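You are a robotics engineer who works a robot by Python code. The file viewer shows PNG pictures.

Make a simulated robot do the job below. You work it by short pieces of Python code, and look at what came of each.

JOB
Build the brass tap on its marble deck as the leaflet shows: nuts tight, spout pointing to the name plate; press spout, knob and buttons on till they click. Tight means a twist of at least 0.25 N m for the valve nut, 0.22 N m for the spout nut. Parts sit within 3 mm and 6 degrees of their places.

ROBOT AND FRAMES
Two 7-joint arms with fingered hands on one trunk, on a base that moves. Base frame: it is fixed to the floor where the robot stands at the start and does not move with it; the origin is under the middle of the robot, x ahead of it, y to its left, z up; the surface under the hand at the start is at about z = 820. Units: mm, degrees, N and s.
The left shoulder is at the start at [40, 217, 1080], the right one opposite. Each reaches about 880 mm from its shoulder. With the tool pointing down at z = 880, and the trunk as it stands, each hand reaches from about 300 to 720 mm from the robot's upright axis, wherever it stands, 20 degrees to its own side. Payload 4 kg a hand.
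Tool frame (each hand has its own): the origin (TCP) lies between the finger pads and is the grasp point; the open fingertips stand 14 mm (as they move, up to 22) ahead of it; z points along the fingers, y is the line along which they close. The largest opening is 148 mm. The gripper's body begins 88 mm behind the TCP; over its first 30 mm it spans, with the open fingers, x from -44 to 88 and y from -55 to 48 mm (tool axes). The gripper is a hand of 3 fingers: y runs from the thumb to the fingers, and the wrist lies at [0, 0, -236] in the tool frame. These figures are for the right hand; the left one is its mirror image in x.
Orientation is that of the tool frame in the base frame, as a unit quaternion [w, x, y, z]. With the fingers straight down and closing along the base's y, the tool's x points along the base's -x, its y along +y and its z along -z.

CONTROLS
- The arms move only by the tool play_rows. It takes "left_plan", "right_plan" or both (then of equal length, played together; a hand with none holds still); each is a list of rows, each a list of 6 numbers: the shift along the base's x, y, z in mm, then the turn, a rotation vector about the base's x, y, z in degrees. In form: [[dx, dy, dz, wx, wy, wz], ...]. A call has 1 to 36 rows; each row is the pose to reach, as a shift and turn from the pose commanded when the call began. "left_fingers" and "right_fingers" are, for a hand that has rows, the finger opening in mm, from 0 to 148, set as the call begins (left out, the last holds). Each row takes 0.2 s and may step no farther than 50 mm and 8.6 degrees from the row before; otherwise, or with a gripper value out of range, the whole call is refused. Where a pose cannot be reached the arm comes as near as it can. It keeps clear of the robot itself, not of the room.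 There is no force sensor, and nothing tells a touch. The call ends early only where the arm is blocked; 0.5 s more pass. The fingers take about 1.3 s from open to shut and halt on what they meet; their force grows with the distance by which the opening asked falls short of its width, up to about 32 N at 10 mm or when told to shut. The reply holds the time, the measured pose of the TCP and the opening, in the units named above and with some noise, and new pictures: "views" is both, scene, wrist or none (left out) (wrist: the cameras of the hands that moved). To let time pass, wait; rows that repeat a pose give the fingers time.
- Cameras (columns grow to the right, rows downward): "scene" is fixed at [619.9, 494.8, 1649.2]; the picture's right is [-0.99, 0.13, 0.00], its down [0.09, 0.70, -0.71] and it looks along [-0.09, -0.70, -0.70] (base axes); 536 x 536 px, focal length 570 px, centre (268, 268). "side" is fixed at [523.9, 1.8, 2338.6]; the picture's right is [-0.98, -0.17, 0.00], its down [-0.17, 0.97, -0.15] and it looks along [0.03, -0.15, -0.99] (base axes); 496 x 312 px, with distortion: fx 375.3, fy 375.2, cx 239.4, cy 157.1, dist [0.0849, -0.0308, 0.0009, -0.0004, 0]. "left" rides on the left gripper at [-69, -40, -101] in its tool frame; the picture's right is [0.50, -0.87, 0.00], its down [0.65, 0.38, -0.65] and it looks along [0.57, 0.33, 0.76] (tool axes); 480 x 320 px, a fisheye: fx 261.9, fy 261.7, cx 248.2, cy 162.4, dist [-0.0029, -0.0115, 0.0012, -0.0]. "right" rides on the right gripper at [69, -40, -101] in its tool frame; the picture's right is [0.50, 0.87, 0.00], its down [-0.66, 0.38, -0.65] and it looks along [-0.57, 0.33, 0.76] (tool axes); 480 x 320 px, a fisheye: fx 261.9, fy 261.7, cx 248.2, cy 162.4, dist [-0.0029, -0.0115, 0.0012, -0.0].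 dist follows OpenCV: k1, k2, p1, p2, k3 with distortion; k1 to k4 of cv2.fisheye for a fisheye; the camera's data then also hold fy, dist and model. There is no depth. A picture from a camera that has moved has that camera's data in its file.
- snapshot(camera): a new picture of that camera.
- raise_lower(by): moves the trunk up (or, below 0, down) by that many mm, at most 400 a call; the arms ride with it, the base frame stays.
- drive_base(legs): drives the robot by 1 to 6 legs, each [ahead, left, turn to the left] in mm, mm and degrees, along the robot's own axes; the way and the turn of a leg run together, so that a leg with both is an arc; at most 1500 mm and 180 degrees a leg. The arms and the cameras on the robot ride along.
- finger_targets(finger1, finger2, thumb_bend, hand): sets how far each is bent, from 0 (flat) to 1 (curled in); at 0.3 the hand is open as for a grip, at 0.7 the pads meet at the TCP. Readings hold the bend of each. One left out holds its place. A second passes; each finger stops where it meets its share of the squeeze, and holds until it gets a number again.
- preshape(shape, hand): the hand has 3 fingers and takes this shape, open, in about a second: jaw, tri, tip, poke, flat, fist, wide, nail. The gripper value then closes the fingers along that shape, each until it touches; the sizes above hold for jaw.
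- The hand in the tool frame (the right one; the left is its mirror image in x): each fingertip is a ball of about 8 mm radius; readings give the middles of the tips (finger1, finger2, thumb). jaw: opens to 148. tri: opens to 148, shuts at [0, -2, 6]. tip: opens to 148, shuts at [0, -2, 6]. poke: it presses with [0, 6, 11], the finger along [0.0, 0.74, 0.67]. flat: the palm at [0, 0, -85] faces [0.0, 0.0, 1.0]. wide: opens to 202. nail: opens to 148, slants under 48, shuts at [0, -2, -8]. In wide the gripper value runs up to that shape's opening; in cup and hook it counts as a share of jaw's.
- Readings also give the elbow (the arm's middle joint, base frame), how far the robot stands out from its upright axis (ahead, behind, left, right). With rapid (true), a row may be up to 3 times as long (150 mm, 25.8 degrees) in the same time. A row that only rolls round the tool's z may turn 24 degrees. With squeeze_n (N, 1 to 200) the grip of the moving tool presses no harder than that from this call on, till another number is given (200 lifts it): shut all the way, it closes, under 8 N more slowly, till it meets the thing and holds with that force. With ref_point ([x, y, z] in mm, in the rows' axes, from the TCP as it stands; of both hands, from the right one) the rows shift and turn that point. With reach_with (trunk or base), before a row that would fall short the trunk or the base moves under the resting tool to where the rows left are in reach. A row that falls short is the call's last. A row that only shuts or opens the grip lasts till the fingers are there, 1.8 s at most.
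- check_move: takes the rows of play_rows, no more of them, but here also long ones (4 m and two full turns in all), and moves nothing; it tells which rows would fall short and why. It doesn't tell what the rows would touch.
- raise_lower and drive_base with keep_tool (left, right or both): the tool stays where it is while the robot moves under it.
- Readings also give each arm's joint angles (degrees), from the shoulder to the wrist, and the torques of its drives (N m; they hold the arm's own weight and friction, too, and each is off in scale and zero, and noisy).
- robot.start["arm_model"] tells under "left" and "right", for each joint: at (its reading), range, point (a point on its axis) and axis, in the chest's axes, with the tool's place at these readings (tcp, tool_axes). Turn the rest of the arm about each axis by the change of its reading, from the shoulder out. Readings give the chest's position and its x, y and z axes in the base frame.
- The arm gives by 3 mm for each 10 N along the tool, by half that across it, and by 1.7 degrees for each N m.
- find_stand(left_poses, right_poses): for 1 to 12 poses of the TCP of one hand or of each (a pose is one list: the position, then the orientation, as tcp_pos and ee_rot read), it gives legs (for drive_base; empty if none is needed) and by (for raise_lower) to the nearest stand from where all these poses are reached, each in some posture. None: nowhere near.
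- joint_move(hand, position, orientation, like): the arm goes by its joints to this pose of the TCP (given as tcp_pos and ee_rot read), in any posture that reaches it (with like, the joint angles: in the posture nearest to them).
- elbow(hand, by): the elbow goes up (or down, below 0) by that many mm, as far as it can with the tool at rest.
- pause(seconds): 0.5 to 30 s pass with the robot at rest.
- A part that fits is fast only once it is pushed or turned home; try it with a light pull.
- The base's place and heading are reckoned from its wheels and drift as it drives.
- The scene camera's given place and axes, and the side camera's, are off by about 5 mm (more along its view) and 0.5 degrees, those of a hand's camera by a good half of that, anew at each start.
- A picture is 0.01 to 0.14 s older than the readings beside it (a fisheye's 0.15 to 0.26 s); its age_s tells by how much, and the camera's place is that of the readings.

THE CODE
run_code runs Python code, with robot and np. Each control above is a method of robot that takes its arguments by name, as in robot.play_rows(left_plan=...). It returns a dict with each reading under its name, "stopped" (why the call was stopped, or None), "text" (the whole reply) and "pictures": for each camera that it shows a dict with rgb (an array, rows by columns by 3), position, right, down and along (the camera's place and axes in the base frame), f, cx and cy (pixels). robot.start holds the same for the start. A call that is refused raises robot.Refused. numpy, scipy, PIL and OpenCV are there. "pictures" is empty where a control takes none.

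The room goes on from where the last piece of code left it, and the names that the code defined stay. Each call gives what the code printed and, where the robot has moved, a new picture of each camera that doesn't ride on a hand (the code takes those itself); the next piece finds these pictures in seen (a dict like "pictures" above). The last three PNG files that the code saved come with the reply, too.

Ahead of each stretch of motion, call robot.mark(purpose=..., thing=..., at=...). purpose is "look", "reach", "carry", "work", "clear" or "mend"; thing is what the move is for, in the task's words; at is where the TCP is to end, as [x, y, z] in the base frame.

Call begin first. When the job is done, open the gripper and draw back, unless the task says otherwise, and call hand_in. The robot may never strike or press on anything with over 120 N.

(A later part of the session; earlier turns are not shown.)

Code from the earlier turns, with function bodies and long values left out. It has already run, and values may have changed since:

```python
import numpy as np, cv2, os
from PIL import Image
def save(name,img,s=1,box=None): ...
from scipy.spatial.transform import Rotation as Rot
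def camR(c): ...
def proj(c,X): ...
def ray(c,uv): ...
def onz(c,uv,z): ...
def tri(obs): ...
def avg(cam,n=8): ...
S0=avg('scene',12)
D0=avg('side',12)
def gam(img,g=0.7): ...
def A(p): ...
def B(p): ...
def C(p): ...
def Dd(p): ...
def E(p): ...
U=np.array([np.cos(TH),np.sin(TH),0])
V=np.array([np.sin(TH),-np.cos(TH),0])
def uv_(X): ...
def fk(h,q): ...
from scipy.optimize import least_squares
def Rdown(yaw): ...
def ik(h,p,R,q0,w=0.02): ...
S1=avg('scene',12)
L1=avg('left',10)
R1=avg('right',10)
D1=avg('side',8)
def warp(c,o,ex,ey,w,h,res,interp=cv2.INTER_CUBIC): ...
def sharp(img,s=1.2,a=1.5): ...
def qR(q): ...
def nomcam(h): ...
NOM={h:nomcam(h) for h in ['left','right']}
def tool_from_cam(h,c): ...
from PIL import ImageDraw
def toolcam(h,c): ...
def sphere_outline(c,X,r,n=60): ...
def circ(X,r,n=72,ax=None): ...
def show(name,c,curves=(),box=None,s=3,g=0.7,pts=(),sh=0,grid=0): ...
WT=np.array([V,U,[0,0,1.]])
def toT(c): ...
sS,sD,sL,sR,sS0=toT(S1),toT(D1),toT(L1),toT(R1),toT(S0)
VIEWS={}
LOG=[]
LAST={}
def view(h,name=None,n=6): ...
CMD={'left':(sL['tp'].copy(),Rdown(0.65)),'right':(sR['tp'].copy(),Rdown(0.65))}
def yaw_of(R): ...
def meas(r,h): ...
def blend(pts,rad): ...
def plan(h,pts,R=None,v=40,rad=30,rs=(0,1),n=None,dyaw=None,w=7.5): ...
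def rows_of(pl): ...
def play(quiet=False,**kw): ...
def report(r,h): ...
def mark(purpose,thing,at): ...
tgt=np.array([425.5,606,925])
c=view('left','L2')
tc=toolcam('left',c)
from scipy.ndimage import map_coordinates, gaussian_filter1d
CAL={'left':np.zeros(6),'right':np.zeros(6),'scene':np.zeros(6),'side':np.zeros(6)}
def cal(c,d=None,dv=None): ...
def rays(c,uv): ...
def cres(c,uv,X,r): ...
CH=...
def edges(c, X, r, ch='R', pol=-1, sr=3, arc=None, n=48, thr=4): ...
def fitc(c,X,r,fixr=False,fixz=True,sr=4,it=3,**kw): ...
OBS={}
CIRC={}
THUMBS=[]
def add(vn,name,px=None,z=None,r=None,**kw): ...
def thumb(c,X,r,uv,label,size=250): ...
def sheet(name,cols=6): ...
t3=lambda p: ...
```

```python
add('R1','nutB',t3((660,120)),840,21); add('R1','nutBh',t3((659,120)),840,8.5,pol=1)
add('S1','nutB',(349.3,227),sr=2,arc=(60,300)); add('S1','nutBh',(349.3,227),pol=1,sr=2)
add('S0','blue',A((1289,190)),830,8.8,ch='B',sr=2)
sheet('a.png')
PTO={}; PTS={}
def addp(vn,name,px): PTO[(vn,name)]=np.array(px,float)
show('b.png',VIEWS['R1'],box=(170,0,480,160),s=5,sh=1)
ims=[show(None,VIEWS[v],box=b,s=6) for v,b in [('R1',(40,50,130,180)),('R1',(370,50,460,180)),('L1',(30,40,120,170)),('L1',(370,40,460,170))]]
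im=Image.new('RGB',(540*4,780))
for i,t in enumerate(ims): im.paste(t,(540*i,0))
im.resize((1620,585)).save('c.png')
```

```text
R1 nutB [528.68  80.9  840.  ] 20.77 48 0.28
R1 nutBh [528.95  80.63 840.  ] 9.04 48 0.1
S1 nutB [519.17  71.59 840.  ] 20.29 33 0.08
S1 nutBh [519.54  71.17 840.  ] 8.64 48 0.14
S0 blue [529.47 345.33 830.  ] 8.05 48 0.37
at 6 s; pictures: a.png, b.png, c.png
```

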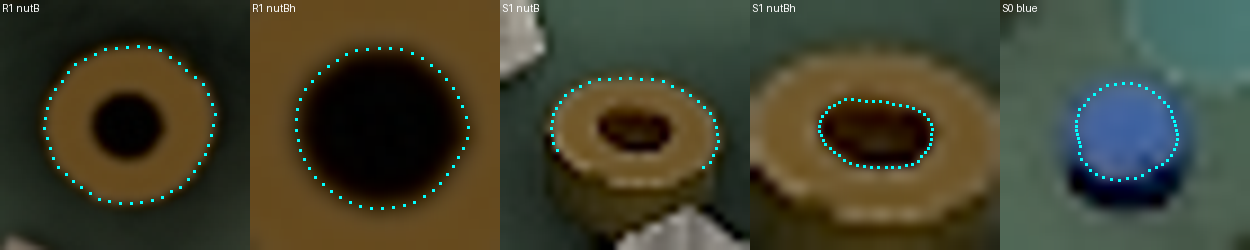

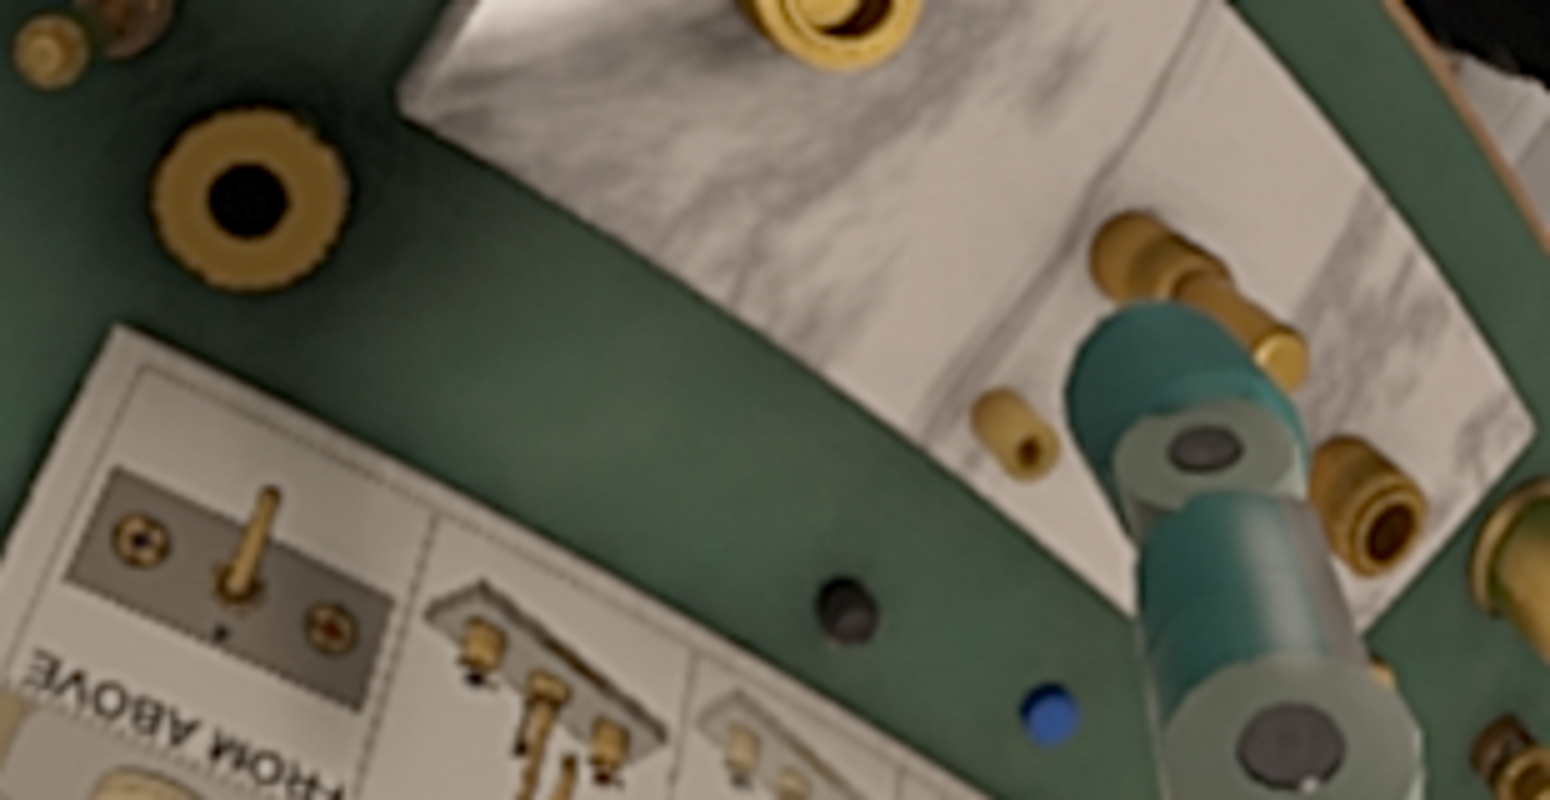

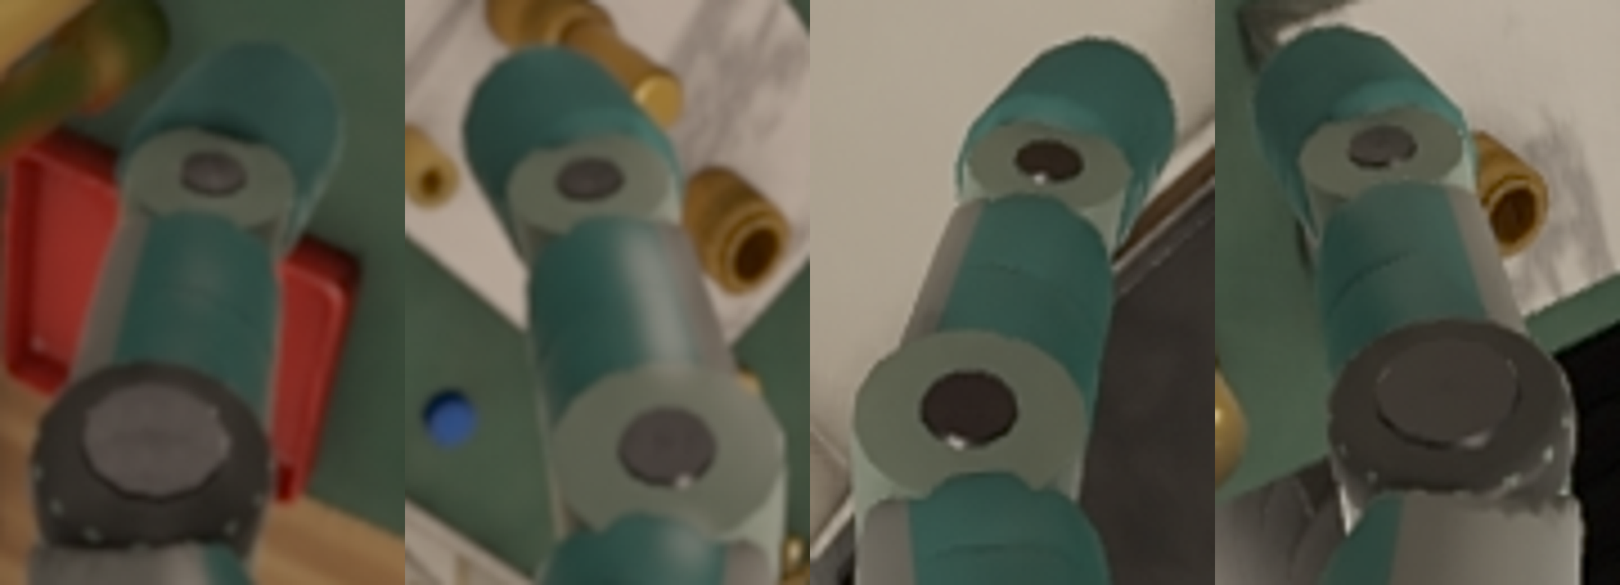

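```python
F=lambda p:(170+p[0]/5,p[1]/5); G=lambda p:(135+p[0]/7,80+p[1]/7)
for n,pr,ps in [('deckBR',(400,105),B((456,878))),('deckFL',(1537,430),E((718,791))),('bluec',(1053,718),G((765,1412))),('risertop',(1281,360),G((1319,1272))),('guideh',(1029,451),G((1184,1284))),('bodyLh',(1389,531),G((1011,1543))),('leafBR',(117,322),G((1430,962)))]:
    addp('R1',n,F(pr)); addp('S1',n,ps)
addp('L2','deckFL',t3((1367,398))); addp('L1','leafBL',t3((892,37))); addp('S1','leafBL',G((290,1568)))
addp('L1','v1top',(230+661/9,60+724/9)); addp('L2','v1top',t3((1008,275))); addp('S0','v1top',A((860,678)))
addp('L1','v2top',(230+832/9,60+1052/9)); addp('L2','v2top',t3((1000,536))); addp('S0','v2top',A((1037,893)))
del OBS[('S0','blue')]; del CIRC['blue']
# finger features (tool frame)
def ftool(h,az,a,r,z):   # az: finger azimuth in right-hand tool frame; a: offset towards the camera side
    e=np.array([np.cos(np.radians(az)),np.sin(np.radians(az)),0]); t=np.array([-e[1],e[0],0])
    if t@NOM['right'][0]<0: t=-t
    p=r*e+a*t+np.array([0,0,z]); 
    if h=='left': p[0]*=-1
    return p
PINS=[('right',-90,0,(40+213/4.5,50+174/4.5)),('right',30,0,(370+(590-405)/4.5,50+179/4.5)),('left',30,0,(30+(1049-810)/4.5,40+161/4.5)),('left',-90,0,(370+(1382-1215)/4.5,40+147/4.5)),
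      ('right',30,1,(370+(667-405)/4.5,50+447/4.5)),('left',30,1,(30+(969-810)/4.5,40+409/4.5))]
TIPOUT=[('right',2,t3((295,180))),('right',0,t3((1208,182))),('right',1,t3((746,680))),('left',0,t3((280,146))),('left',2,t3((1183,139))),('left',1,t3((738,653)))]
FARX=[('right',746/3),('left',738/3)]
SAME=[('nutL','nutLh','xyz'),('nutB','nutBh','xyz'),('O1peg','O2peg','z')]
DV={}
def ba(verbose=True,views=None):
    from scipy.sparse import lil_matrix
    obs={k:v for k,v in OBS.items() if views is None or k[0] in views}; pto={k:v for k,v in PTO.items() if views is None or k[0] in views}
    for (vn,n) in pto:
        if n not in PTS:
            o=[(cal(v),p) for (v,m),p in pto.items() if m==n]
            if len(o)>1: PTS[n]=tri(o)[0]
    pto={k:v for k,v in pto.items() if k[1] in PTS}
    cn=sorted({k[1] for k in obs}); pn=sorted({k[1] for k in pto}); vs=sorted({k[0] for k in list(obs)+list(pto) if VIEWS[k[0]]['cam'] in('left','right')})
    idx={}; x0=[]
    def reg(k,v): idx[k]=slice(len(x0),len(x0)+len(v)); x0.extend(v)
    for k in ['left','right','scene']: reg(('cam',k),CAL[k])
    for k in cn: reg(('c',k),CIRC[k])
    for k in pn: reg(('p',k),PTS[k])
    for k in vs: reg(('v',k),DV.get(k,np.zeros(6)))
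    reg('pins',[10,76,-20,11,64,-50]); x0=np.array(x0,float)
    blocks=[]
    def cv(x,vn): return cal(vn,x[idx[('cam',VIEWS[vn]['cam'])]],x[idx[('v',vn)]] if ('v',vn) in idx else None)
    def dep(vn): return [('cam',VIEWS[vn]['cam'])]+([('v',vn)] if ('v',vn) in idx else [])
    for (vn,n),uv in obs.items():
        uv=uv[::max(1,len(uv)//16)]; wgt=1/(0.2*np.sqrt(len(uv)/4))
        blocks.append(((vn,n),lambda x,vn=vn,n=n,uv=uv,wgt=wgt:wgt*cres(cv(x,vn),uv,x[idx[('c',n)]][:3],x[idx[('c',n)]][3]),dep(vn)+[('c',n)]))
    for (vn,n),uv in pto.items():
        blocks.append(((vn,n),lambda x,vn=vn,n=n,uv=uv:(proj(cv(x,vn),x[idx[('p',n)]])-uv)/0.5,dep(vn)+[('p',n)]))
    def tcam(x,h): return cal(toolcam(h,VIEWS['L1' if h=='left' else 'R1']),x[idx[('cam',h)]])
    for h,az,j,uv in PINS: blocks.append((('pin',h,az,j),lambda x,h=h,az=az,j=j,uv=uv:(proj(tcam(x,h),ftool(h,az,*x[idx['pins']][3*j:3*j+3]))-uv)/1.0,[('cam',h),'pins']))
    for h,j,uv in TIPOUT:
        def f(x,h=h,j=j,uv=uv):
            c=tcam(x,h); d=ray(c,uv); e=np.array(robot.start[h+'_fingertips'][j])-c['position']
            return np.array([(np.linalg.norm(e-d*(e@d))-8.3)/0.8])
        blocks.append((('tip',h,j),f,[('cam',h)]))
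    for h,u in FARX: blocks.append((('far',h),lambda x,h=h,u=u:np.array([(proj(tcam(x,h),robot.start[h+'_fingertips'][1])[0]-u)/0.8]),[('cam',h)]))
    for k,sg in [('left',[3,3,3,.4,.4,.4]),('right',[3,3,3,.4,.4,.4]),('scene',[10,10,10,.8,.8,.8])]:
        blocks.append((('prior',k),lambda x,k=k,sg=sg:x[idx[('cam',k)]]/np.array(sg),[('cam',k)]))
    for k in vs: blocks.append((('pv',k),lambda x,k=k:x[idx[('v',k)]]/np.array([.15,.15,.15,.03,.03,.03]),[('v',k)]))
    for k in cn: blocks.append((('pc',k),lambda x,k=k:(x[idx[('c',k)]]-x0[idx[('c',k)]])/30,[('c',k)]))
    blocks.append((('pp',),lambda x:(x[idx['pins']]-[10,76,-20,11,64,-50])/np.array([1.5,5,5,1.5,5,5]),['pins']))
    for a,b,ax in SAME:
        if ('c',a) in idx and ('c',b) in idx:
            ii=['xyzr'.index(t) for t in ax]
            blocks.append((('same',a,b),lambda x,a=a,b=b,ii=ii:(x[idx[('c',a)]]-x[idx[('c',b)]])[ii]/0.15,[('c',a),('c',b)]))
    x=x0.copy()
    for it in range(6):
        H=np.zeros((len(x),len(x))); g=np.zeros(len(x)); tot=0
        for nm,f,dp in blocks:
            r0=f(x); ii=np.concatenate([np.arange(len(x))[idx[d]] for d in dp]); J=np.zeros((len(r0),len(ii)))
            for m,i in enumerate(ii):
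                x[i]+=1e-3; J[:,m]=(f(x)-r0)/1e-3; x[i]-=1e-3
            wv=1/np.sqrt(1+(r0/2)**2) if it>0 and nm[0] not in('prior','pv','pc','pp','same') else np.ones(len(r0))
            H[np.ix_(ii,ii)]+=J.T@(wv[:,None]*J); g[ii]+=J.T@(wv*r0); tot+=r0@r0
        dx=np.linalg.solve(H+1e-6*np.eye(len(x)),-g); x+=dx
        if np.abs(dx).max()<0.02: break
    sd=np.sqrt(np.diag(np.linalg.inv(H+1e-6*np.eye(len(x)))))
    for k in ['left','right','scene']:
        CAL[k]=x[idx[('cam',k)]].copy(); print(k,CAL[k].round(2),sd[idx[('cam',k)]].round(2))
    for k in cn:
        CIRC[k]=x[idx[('c',k)]].copy()
        if verbose is True or (verbose and k in verbose): print(k,CIRC[k].round(2),sd[idx[('c',k)]].round(2))
    for k in pn:
        PTS[k]=x[idx[('p',k)]].copy()
        if verbose is True or (verbose and k in verbose): print(k,PTS[k].round(2),sd[idx[('p',k)]].round(2))
    for k in vs: DV[k]=x[idx[('v',k)]].copy()
    print('pins',x[idx['pins']].round(1),'cost',round(tot,1))
    for nm,f,dp in blocks:
        r0=f(x)
        if np.sqrt(np.mean(r0**2))>1.5: print('big',nm,r0.round(1)[:6])
import time; t0=time.time(); ba(); print(time.time()-t0)
```

```text
left [ 1.01  5.11  3.11  0.2  -0.23 -0.22] [0.4  0.51 0.84 0.1  0.1  0.14]
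right [-1.31  0.56  2.24 -0.56 -0.3  -0.03] [0.52 0.63 0.85 0.21 0.18 0.14]
scene [ 7.71 -0.68  1.49 -0.06  0.78  0.65] [3.71 5.   2.38 0.27 0.2  0.2 ]
O1peg [421.18 609.75 842.19  11.5 ] [0.56 0.42 1.02 0.08]
O2peg [343.83 608.69 842.15  11.64] [0.67 0.43 1.02 0.09]
blackpeg [592.08 591.91 843.02  11.09] [0.57 0.6  1.28 0.11]
nutB [526.18  80.26 844.6   20.25] [0.93 0.69 2.31 0.17]
nutBh [526.25  80.16 844.64   8.79] [0.93 0.69 2.3  0.12]
nutL [457.97 450.1  842.64  17.59] [0.49 0.47 0.95 0.09]
nutLh [457.86 449.95 842.9    7.95] [0.49 0.47 0.95 0.08]
red [571.45 530.79 838.23   8.76] [0.54 0.53 1.18 0.11]
v1fl [421.88 550.05 853.35  15.26] [0.51 0.39 0.98 0.09]
bluec [531.63 351.61 835.92] [1.02 1.08 1.59]
bodyLh [418.59 351.55 882.21] [0.88 1.03 1.34]
deckBR [490.21  96.5  853.39] [0.92 0.79 2.44]
deckFL [352.91 403.1  856.98] [0.75 0.88 1.17]
guideh [471.82 250.6  875.15] [0.8  0.98 1.48]
leafBL [560.94 487.76 835.35] [0.76 0.74 1.71]
leafBR [569.81  67.32 834.3 ] [1.57 0.97 3.12]
risertop [419.13 250.35 920.72] [0.73 0.98 1.31]
v1top [422.32 549.49 883.51] [0.68 0.48 1.2 ]
v2top [345.39 549.02 883.6 ] [0.85 0.52 1.12]
pins [  9.9  75.4 -19.7  10.9  63.8 -50.5] cost 183.3
big ('S1', 'deckFL') [-1.8  4.6]
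big ('L2', 'deckFL') [ 2.5 -0.3]
1.393439531326294
at 6 s; pictures: none, as the robot has not moved
```

```python
def tcal(c):
    if isinstance(c,str): c=VIEWS[c]
    return cal(toolcam(c['cam'],c))
def fpin(c,az,px,a):
    h=c['cam']; tc=tcal(c); o=tc['position']; d=ray(tc,px)
    p0=ftool(h,az,a,0,0); n=p0/np.linalg.norm(p0); X=o+d*((p0-o)@n)/(d@n)
    return np.round([X@ftool(h,az,0,1,0),X[2]],1)
c=VIEWS['L2']
print('finger',fpin(c,30,t3((462,292)),9.9),fpin(c,30,t3((297,397)),10.9))
print('thumb',fpin(c,-90,t3((968,318)),9.9),fpin(c,-90,t3((1180,385)),12))
cc=cal(c); tips=LAST['r']['left_fingertips']; tc=tcal(c)
print('black front right top',tri([(cal('S0'),(397/2.5,1118/2.5)),(cal('L1'),(790/3,638/3)),(cc,(628/3,655/3))]))
X=CIRC['O1peg'][:3]; X2=CIRC['O2peg'][:3]
show('a.png',tc,[sphere_outline(tc,t,8) for t in tips],box=(120,50,380,230),s=5)
cur=[circ(X2+[0,0,-3],15.0),circ(X2+[0,0,-12],13)]
im1=show(None,cc,[],box=(235,130,285,180),s=15,g=0.55,sh=1)
im2=show(None,cc,[],box=(217,52,267,102),s=15,g=0.55,sh=1)
im=Image.new('RGB',(1500,750)); im.paste(im1,(0,0)); im.paste(im2,(750,0)); im.save('b.png')
show('c.png',cal('S1'),box=(140,345,240,435),s=12,g=0.6)
```

```text
finger [ 45.7 -14.5] [ 54.7 -45.5]
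thumb [ 39.7 -17.2] [ 55.8 -46.3]
black front right top (array([301.168, 665.709, 872.256]), [array([-1.54,  0.26]), array([1.61, 0.41]), array([-0.33, -1.13])])
at 6 s; pictures: a.png, b.png, c.png
```

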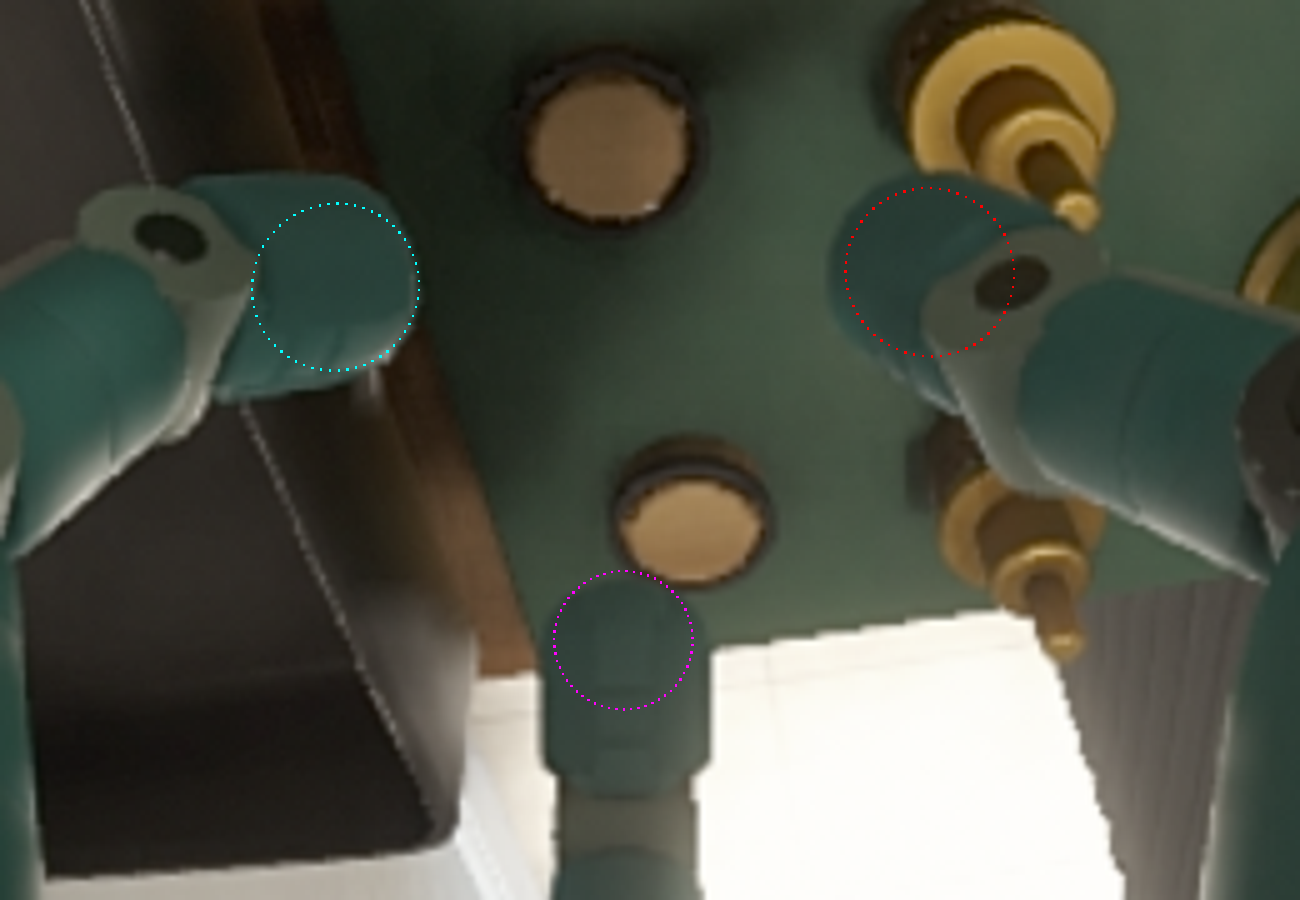

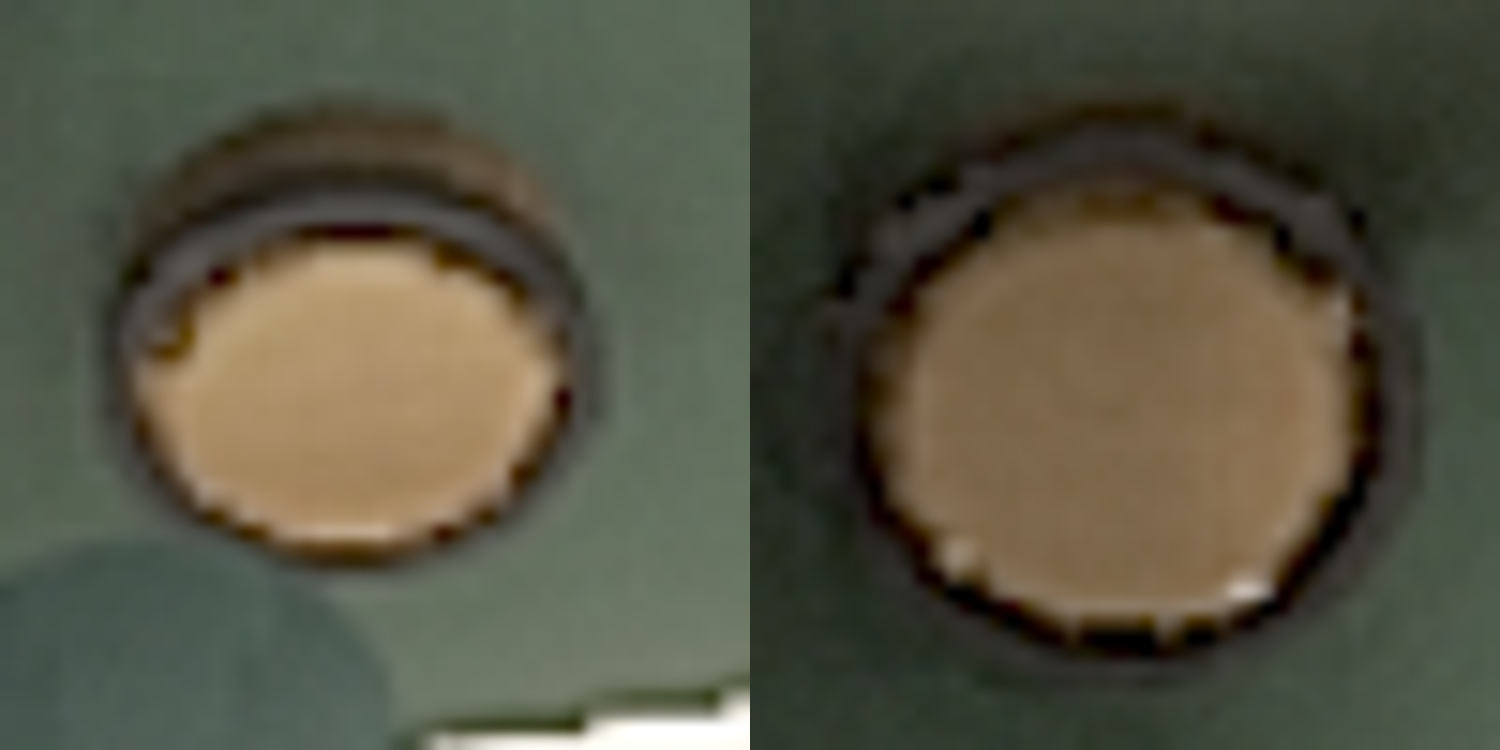

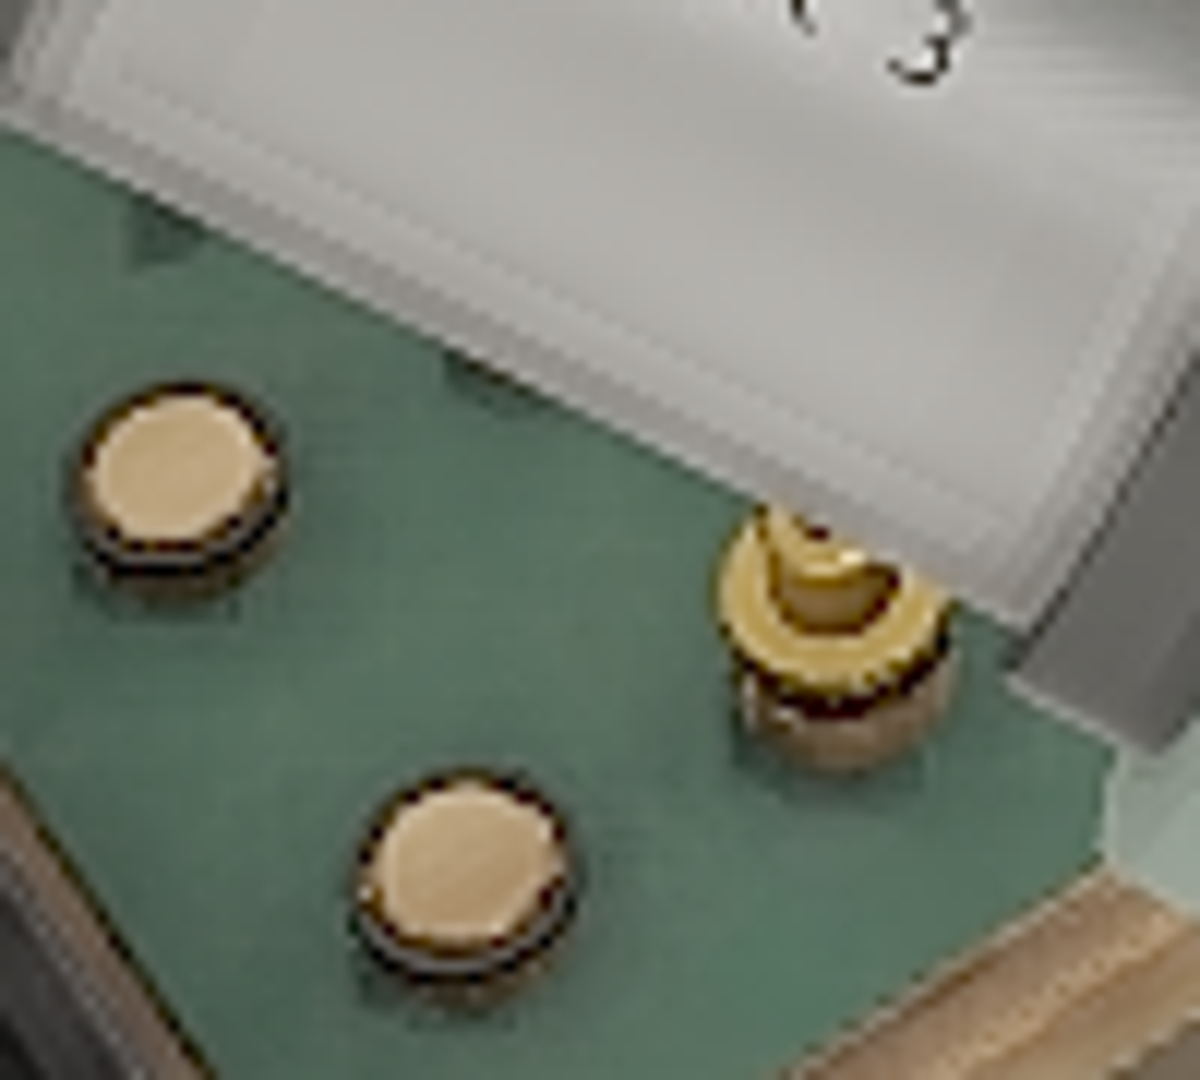

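```python
DIFF={'left':[],'right':[]}
def look(h,name,r=None):
    c=view(h,name); r=r or LAST['r']; p,R=meas(r,h)
    c['tips']=np.array(r[h+'_fingertips']); c['w']=r[h+'_width']
    DIFF[h].append(c['tR'].T@(p-c['tp']))
    e=np.degrees(Rot.from_matrix(c['tR']@CMD[h][1].T).as_rotvec())
    print(name,'tcp(cam)',c['tp'].round(2),'err',(c['tp']-CMD[h][0]).round(2),'rerr',e.round(2),'read-cam(tool)',DIFF[h][-1].round(2))
    return c
r=play(left=plan('left',[[421.2,609.6,866]],Rdown(20),v=25),left_fingers=40)
c=look('left','L3')
show('a.png',cal(c),[circ(CIRC['O1peg'][:3],CIRC['O1peg'][3]),circ(CIRC['v1fl'][:3],CIRC['v1fl'][3]),circ(CIRC['O2peg'][:3],CIRC['O2peg'][3])])
```

```text
t=7.2 left p=[421.9 609.8 866.8] err=[0.7 0.2 0.8] yaw=20.0 rerr=[-0.07  0.09  0.01] w=40.8 q=[95.0, 66.3, -91.3, 121.4, -123.1, 111.8, -51.9]
   tips=[[-23.5, 13.9, 5.2], [23.8, 14.6, 5.8], [-0.1, -28.2, 5.8]] tq=[11.55, -0.83, 7.53, -0.16, -0.14, -0.04, 0.21]
L3 tcp(cam) [421.92 608.93 865.98] err [ 0.72 -0.67 -0.02] rerr [-0.08  0.22  0.01] read-cam(tool) [-0.29  0.83 -0.82]
at 7 s; pictures: scene, side, a.png
```

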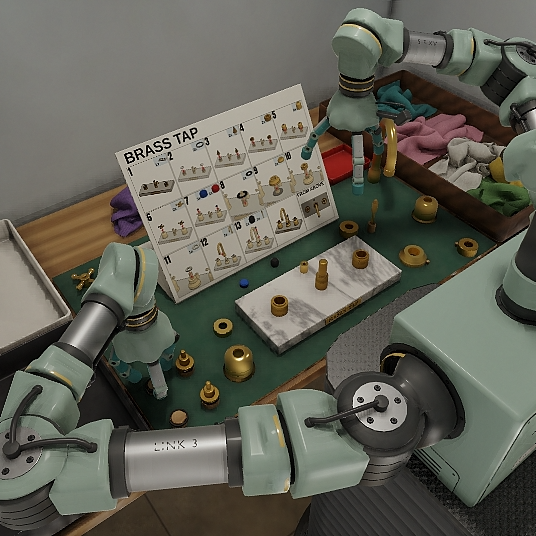

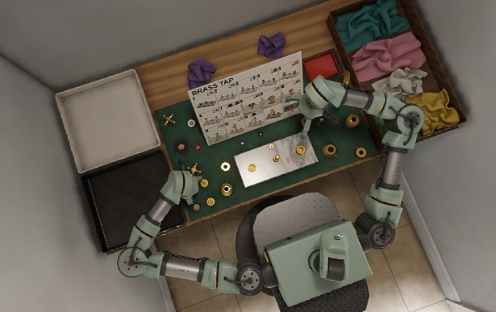

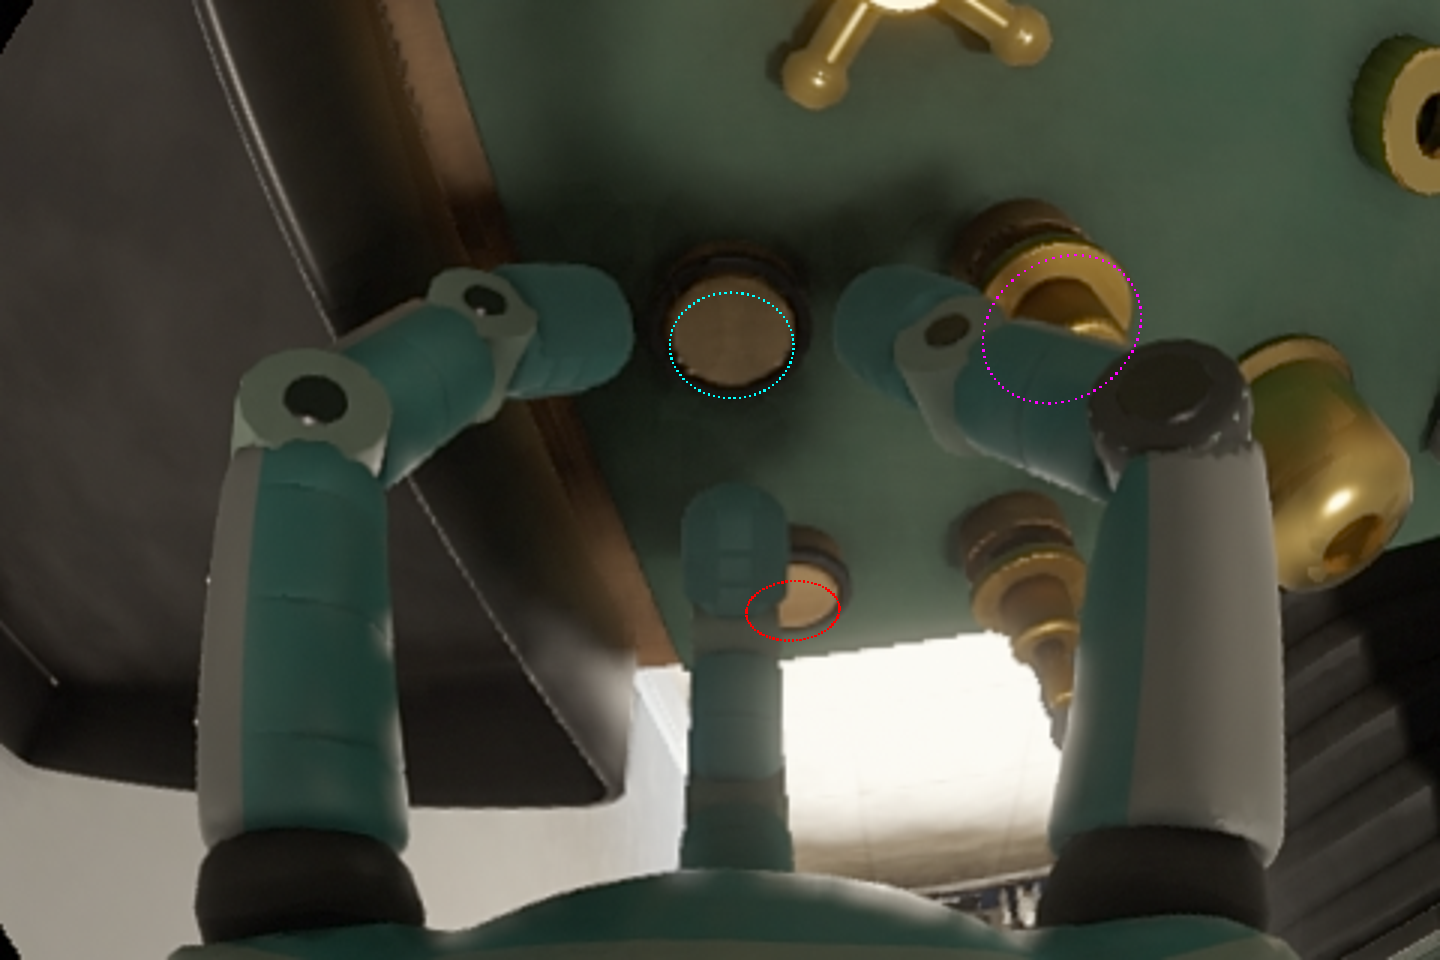

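```python
add('L3','O1peg',t3((732,332))); add('L3','v1fl',t3((1057,318)),arc=(-40,75)); add('L3','O2peg',t3((797,598)),arc=(0,170))
sheet('a.png')
import inspect
src=open('/dev/null').read()
PV=np.array([.5,.5,.5,.1,.1,.1])
def ba(verbose=True,views=None,iters=6):
    obs={k:v for k,v in OBS.items() if views is None or k[0] in views}; pto={k:v for k,v in PTO.items() if views is None or k[0] in views}
    for (vn,n) in pto:
        if n not in PTS:
            o=[(cal(v),p) for (v,m),p in pto.items() if m==n]
            if len(o)>1: PTS[n]=tri(o)[0]
    pto={k:v for k,v in pto.items() if k[1] in PTS}
    cn=sorted({k[1] for k in obs}); pn=sorted({k[1] for k in pto}); vs=sorted({k[0] for k in list(obs)+list(pto) if VIEWS[k[0]]['cam'] in('left','right')})
    idx={}; x0=[]
    def reg(k,v): idx[k]=slice(len(x0),len(x0)+len(v)); x0.extend(v)
    for k in ['left','right','scene']: reg(('cam',k),CAL[k])
    for k in cn: reg(('c',k),CIRC[k])
    for k in pn: reg(('p',k),PTS[k])
    for k in vs: reg(('v',k),DV.get(k,np.zeros(6)))
    reg('pins',[10,76,-20,11,64,-50]); x0=np.array(x0,float)
    blocks=[]
    def cv(x,vn): return cal(vn,x[idx[('cam',VIEWS[vn]['cam'])]],x[idx[('v',vn)]] if ('v',vn) in idx else None)
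    def dep(vn): return [('cam',VIEWS[vn]['cam'])]+([('v',vn)] if ('v',vn) in idx else [])
    for (vn,n),uv in obs.items():
        uv=uv[::max(1,len(uv)//16)]; wgt=1/(0.2*np.sqrt(len(uv)/4))
        blocks.append(((vn,n),lambda x,vn=vn,n=n,uv=uv,wgt=wgt:wgt*cres(cv(x,vn),uv,x[idx[('c',n)]][:3],x[idx[('c',n)]][3]),dep(vn)+[('c',n)]))
    for (vn,n),uv in pto.items():
        blocks.append(((vn,n),lambda x,vn=vn,n=n,uv=uv:(proj(cv(x,vn),x[idx[('p',n)]])-uv)/0.6,dep(vn)+[('p',n)]))
    def tcam(x,h): return cal(toolcam(h,VIEWS['L1' if h=='left' else 'R1']),x[idx[('cam',h)]])
    for h,az,j,uv in PINS: blocks.append((('pin',h,az,j),lambda x,h=h,az=az,j=j,uv=uv:(proj(tcam(x,h),ftool(h,az,*x[idx['pins']][3*j:3*j+3]))-uv)/1.0,[('cam',h),'pins']))
    for h,j,uv in TIPOUT:
        def f(x,h=h,j=j,uv=uv):
            c=tcam(x,h); d=ray(c,uv); e=np.array(robot.start[h+'_fingertips'][j])-c['position']
            return np.array([(np.linalg.norm(e-d*(e@d))-8.5)/1.0])
        blocks.append((('tip',h,j),f,[('cam',h)]))
    for h,u in FARX: blocks.append((('far',h),lambda x,h=h,u=u:np.array([(proj(tcam(x,h),robot.start[h+'_fingertips'][1])[0]-u)/0.8]),[('cam',h)]))
    for k,sg in [('left',[3,3,3,.4,.4,.4]),('right',[3,3,3,.4,.4,.4]),('scene',[10,10,10,.8,.8,.8])]:
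        blocks.append((('prior',k),lambda x,k=k,sg=sg:x[idx[('cam',k)]]/np.array(sg),[('cam',k)]))
    for k in vs: blocks.append((('pv',k),lambda x,k=k:x[idx[('v',k)]]/PV,[('v',k)]))
    for k in cn: blocks.append((('pc',k),lambda x,k=k:(x[idx[('c',k)]]-x0[idx[('c',k)]])/30,[('c',k)]))
    blocks.append((('pp',),lambda x:(x[idx['pins']]-[10,76,-20,11,64,-50])/np.array([1.5,5,5,1.5,5,5]),['pins']))
    for a,b,ax in SAME:
        if ('c',a) in idx and ('c',b) in idx:
            ii=['xyzr'.index(t) for t in ax]
            blocks.append((('same',a,b),lambda x,a=a,b=b,ii=ii:(x[idx[('c',a)]]-x[idx[('c',b)]])[ii]/0.15,[('c',a),('c',b)]))
    for fn in EXTRA: blocks.extend(fn(idx,tcam))
    x=x0.copy()
    for it in range(iters):
        H=np.zeros((len(x),len(x))); g=np.zeros(len(x)); tot=0
        for nm,f,dp in blocks:
            r0=f(x); ii=np.concatenate([np.arange(len(x))[idx[d]] for d in dp]); J=np.zeros((len(r0),len(ii)))
            for m,i in enumerate(ii):
                x[i]+=1e-3; J[:,m]=(f(x)-r0)/1e-3; x[i]-=1e-3
            wv=1/np.sqrt(1+(r0/2)**2) if it>0 and nm[0] not in('prior','pv','pc','pp','same') else np.ones(len(r0))
            H[np.ix_(ii,ii)]+=J.T@(wv[:,None]*J); g[ii]+=J.T@(wv*r0); tot+=r0@r0
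        dx=np.linalg.solve(H+1e-6*np.eye(len(x)),-g); x+=dx
        if np.abs(dx).max()<0.02: break
    sd=np.sqrt(np.diag(np.linalg.inv(H+1e-6*np.eye(len(x)))))
    for k in ['left','right','scene']:
        CAL[k]=x[idx[('cam',k)]].copy(); print(k,CAL[k].round(2),sd[idx[('cam',k)]].round(2))
    for k in cn:
        CIRC[k]=x[idx[('c',k)]].copy()
        if verbose is True or (verbose and k in verbose): print(k,CIRC[k].round(2),sd[idx[('c',k)]].round(2))
    for k in pn:
        PTS[k]=x[idx[('p',k)]].copy()
        if verbose is True or (verbose and k in verbose): print(k,PTS[k].round(2),sd[idx[('p',k)]].round(2))
    for k in vs:
        DV[k]=x[idx[('v',k)]].copy()
        if verbose is True or (verbose and k in verbose): print('dv',k,DV[k].round(2))
    print('pins',x[idx['pins']].round(1),'cost',round(tot,1))
    for nm,f,dp in blocks:
        r0=f(x)
        if np.sqrt(np.mean(r0**2))>1.5: print('big',nm,r0.round(1)[:6])
EXTRA=[]
del PTO[('S1','deckFL')]
ba()
def calv(vn): return cal(vn,None,DV.get(vn))
```

```text
L3 O1peg [424.34 609.14 842.19] 11.37 44 0.31
L3 v1fl [422.6  550.99 853.35] 16.97 11 0.3
L3 O2peg [331.62 543.43 842.15] 69.7 4 0.23
left [ 1.21  5.33  2.68 -0.02 -0.14 -0.12] [0.49 0.65 0.99 0.17 0.16 0.15]
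right [-0.73  0.5   1.77 -0.55 -0.03  0.01] [0.59 0.76 0.99 0.26 0.21 0.16]
scene [ 4.97 -0.97 -4.77 -0.07  0.61  0.95] [4.1  5.36 2.92 0.28 0.21 0.22]
O1peg [421.6  609.85 838.86  11.74] [0.71 0.54 1.21 0.07]
O2peg [343.7  608.93 838.82  11.71] [0.88 0.59 1.21 0.09]
blackpeg [593.57 592.39 839.57  11.21] [0.72 0.69 1.5  0.11]
nutB [525.48  79.23 847.04  20.14] [1.12 0.93 2.54 0.18]
nutBh [525.55  79.13 847.07   8.74] [1.12 0.93 2.53 0.12]
nutL [458.83 449.2  840.11  17.69] [0.62 0.62 1.18 0.09]
nutLh [458.71 449.06 840.37   7.99] [0.62 0.62 1.18 0.08]
red [572.84 530.58 835.09   8.84] [0.68 0.61 1.41 0.11]
v1fl [422.18 549.97 850.63  15.5 ] [0.66 0.51 1.16 0.1 ]
bluec [532.08 350.75 835.13] [1.25 1.3  1.94]
bodyLh [418.88 350.55 881.71] [1.09 1.27 1.66]
deckBR [489.73  95.43 855.64] [1.14 1.02 2.82]
deckFL [353.42 404.39 854.4 ] [1.08 1.22 1.48]
guideh [471.91 249.35 875.55] [1.01 1.19 1.8 ]
leafBL [562.31 487.15 832.44] [0.94 0.9  2.09]
leafBR [568.98  66.27 836.59] [1.84 1.25 3.53]
risertop [419.33 249.04 921.29] [0.93 1.2  1.61]
v1top [422.72 549.29 881.11] [0.85 0.62 1.45]
v2top [345.44 548.84 880.99] [1.07 0.69 1.35]
dv L1 [ 0.28  0.01 -0.24  0.02  0.06  0.01]
dv L2 [ 0.11  0.08 -1.22  0.02  0.08  0.04]
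dv L3 [-0.21  0.02  1.47 -0.05 -0.1  -0.06]
dv R1 [-0.16 -0.11 -0.01  0.02 -0.03 -0.01]
pins [ 10.   75.7 -19.8  10.8  64.2 -50.5] cost 291.1
big ('L3', 'v1fl') [-0.8  0.1 -0.7  0.3  0.1 -0.2]
at 7 s; pictures: a.png
```

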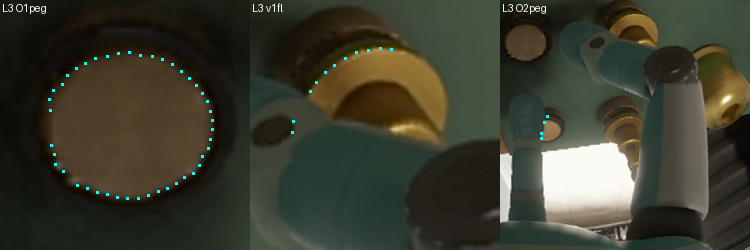

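```python
c0=view('left'); print(c0['tp'],c0['age_s'])
print(fitc(cal(c0),CIRC['O1peg'][:3],11.7,sr=6)[:2])
r=robot.pause(seconds=0.5); LAST['r']=r; report(r,'left')
c=look('left','L3b'); print(c['age_s'])
print(fitc(cal(c),CIRC['O1peg'][:3],11.7,sr=6)[:2])
a=np.float32(c0['rgb'].mean(2)); b=np.float32(c['rgb'].mean(2)); a0=np.float32(VIEWS['L3']['rgb'].mean(2))
for box in [(215,80,275,140),(250,0,360,45),(300,60,385,110)]:
    x0,y0,x1,y1=box; win=cv2.createHanningWindow((x1-x0,y1-y0),cv2.CV_32F)
    print(cv2.phaseCorrelate(a[y0:y1,x0:x1].copy(),b[y0:y1,x0:x1].copy(),win),cv2.phaseCorrelate(a0[y0:y1,x0:x1].copy(),a[y0:y1,x0:x1].copy(),win))
```

```text
[421.917 608.933 865.985] 0.199
(array([422.978, 609.486, 838.86 ]), np.float64(11.684601029293683))
t=7.7 left p=[422.  609.8 866.8] err=[0.8 0.2 0.8] yaw=20.0 rerr=[-0.07  0.09  0.01] w=40.6 q=[95.0, 66.3, -91.3, 121.4, -123.2, 111.8, -51.9]
   tips=[[-23.5, 13.9, 5.2], [23.8, 14.6, 5.8], [-0.1, -28.2, 5.8]] tq=[12.3, -0.55, 7.45, -0.63, -0.04, 0.09, 0.18]
L3b tcp(cam) [422.01 608.82 866.04] err [ 0.81 -0.78  0.04] rerr [-0.09  0.19 -0.01] read-cam(tool) [-0.31  0.9  -0.76]
0.175
(array([421.252, 610.181, 838.86 ]), np.float64(11.954206957159942))
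((-0.45980611816956696, 2.8809082734318565), 0.8792451559172736) ((0.02198005456372698, 0.031380440544783283), 0.9946039617061615)
((0.50175466872453, 1.4679711710201744), 0.9266506456445764) ((-0.012898387572150227, 0.4929897827479941), 0.9891667060498838)
((1.3915510955712165, 2.4251348380540136), 1.069802880605062) ((0.028773703084773672, 0.008114208760897412), 1.0004240129258897)
at 8 s; pictures: scene, side
```

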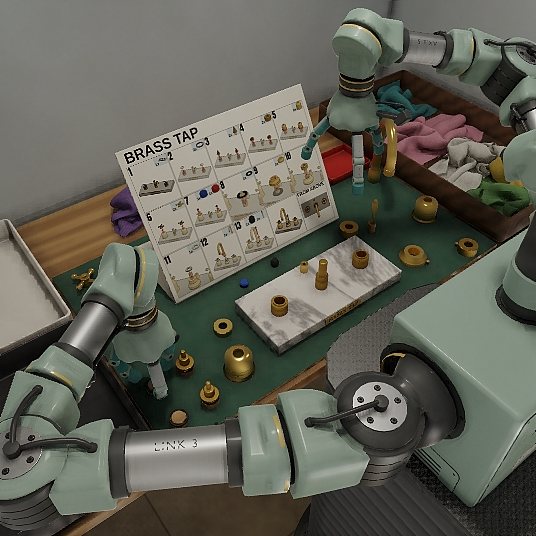

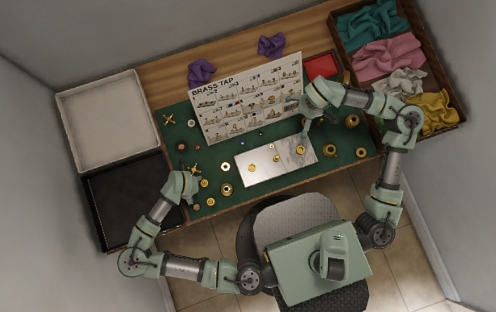

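```python
def setpose(c,p,R):
    t,Rc=NOM[c['cam']]; c['tp']=np.array(p); c['tR']=R; c['position']=p+R@t; c['right'],c['down'],c['along']=Rc@R.T
def meanR(Rs): return Rot.from_matrix(np.array(Rs)).mean().as_matrix()
BIAS={'left':np.array([0.6,-0.25,0.45]),'right':np.zeros(3)}
def look(h,name,wait=True,free=True,n=6):
    if wait: LAST['r']=robot.pause(seconds=0.5)
    r=LAST['r']; c=view(h,name,n); p,R=meas(r,h)
    c['tips']=np.array(r[h+'_fingertips']); c['w']=r[h+'_width']; c['raw']=(c['tp'].copy(),c['tR'].copy(),p,R,CMD[h][0].copy(),CMD[h][1].copy())
    pm=(p+c['tp'])/2; Rm=meanR([R,c['tR']]); e=np.degrees(Rot.from_matrix(Rm@CMD[h][1].T).as_rotvec())
    print(name,'tcp',pm.round(2),'err',(pm-CMD[h][0]).round(2),'rerr',e.round(2),'read-cam',(p-c['tp']).round(2),'w',c['w'])
    setpose(c,pm,Rm)
    return c
c=look('left','L3',wait=False); cr=look('right','R2',wait=False)
print(VIEWS['R1']['tp'],yaw_of(VIEWS['R1']['tR']),yaw_of(cr['tR']))
a=np.float32(VIEWS['R1']['rgb'].mean(2)); b=np.float32(cr['rgb'].mean(2))
for box in [(190,10,250,70),(170,90,250,170),(310,90,390,160),(250,180,330,250)]:
    x0,y0,x1,y1=box; win=cv2.createHanningWindow((x1-x0,y1-y0),cv2.CV_32F)
    print(cv2.phaseCorrelate(a[y0:y1,x0:x1].copy(),b[y0:y1,x0:x1].copy(),win))
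```

```text
L3 tcp [422.   609.29 866.42] err [ 0.8  -0.31  0.42] rerr [-0.08  0.14  0.  ] read-cam [-0.02  0.95  0.76] w 40.6
R2 tcp [ 519.1   111.61 1027.79] err [-1.22 -0.4  -0.28] rerr [ 0.05  0.04 -0.13] read-cam [-2.37 -0.91 -1.17] w 148.1
[ 520.327  112.005 1028.068] 0.611646416123704 0.5161350855353007
((-0.3491914925179529, -0.271502742865124), 0.9600534458955129)
((-0.22712978892439395, -0.05155669287601938), 1.017663815021515)
((-0.14288499159445678, 0.10807337719860755), 0.9480831328365538)
((-0.17981145012814181, 0.2753131815280625), 0.9998350077205234)
at 8 s; pictures: none, as the robot has not moved
```

```python
RB={'left':np.array([0.5,0,-0.15]),'right':np.array([-2.2,-0.95,-0.2])}
def look(h,name,wait=True,n=6):
    if wait: LAST['r']=robot.pause(seconds=0.5)
    r=LAST['r']; c=view(h,name,n); p,R=meas(r,h); p=p-RB[h]
    c['tips']=np.array(r[h+'_fingertips']); c['w']=r[h+'_width']; c['raw']=(c['tp'].copy(),c['tR'].copy(),p,R,CMD[h][0].copy(),CMD[h][1].copy())
    pm=0.4*p+0.6*c['tp']; Rm=meanR([R,c['tR']]); e=np.degrees(Rot.from_matrix(Rm@CMD[h][1].T).as_rotvec())
    print(name,'tcp',pm.round(2),'err',(pm-CMD[h][0]).round(2),'rerr',e.round(2),'read-cam',(p-c['tp']).round(2),'w',c['w'])
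    setpose(c,pm,Rm)
    return c
c=look('left','L3',wait=False); del VIEWS['L3b']
for k in [k for k in OBS if k[0]=='L3']: del OBS[k]
DV.pop('L3')
add('L3','O1peg',sr=4); add('L3','v1fl',arc=(-80,10),fixr=True,sr=4); add('L3','O2peg',arc=(-150,10),fixr=True,sr=4); add('L3','nutL',arc=(-40,70),fixr=True,sr=5)
sheet('a.png')
show('b.png',VIEWS['L3'],box=(240,0,380,60),s=8)
show('c.png',VIEWS['L2'],box=(230,0,370,60),s=8)
```

```text
L3 tcp [421.8  609.2  866.41] err [ 0.6  -0.4   0.41] rerr [-0.08  0.14  0.  ] read-cam [-0.52  0.95  0.91] w 40.6
L3 O1peg [420.86 610.59 838.86] 11.99 45 0.33
L3 v1fl [421.48 550.15 850.63] 15.5 12 0.11
L3 O2peg [342.74 609.25 838.82] 11.71 21 0.15
L3 nutL [458.41 449.75 840.11] 17.69 14 0.21
at 8 s; pictures: a.png, b.png, c.png
```

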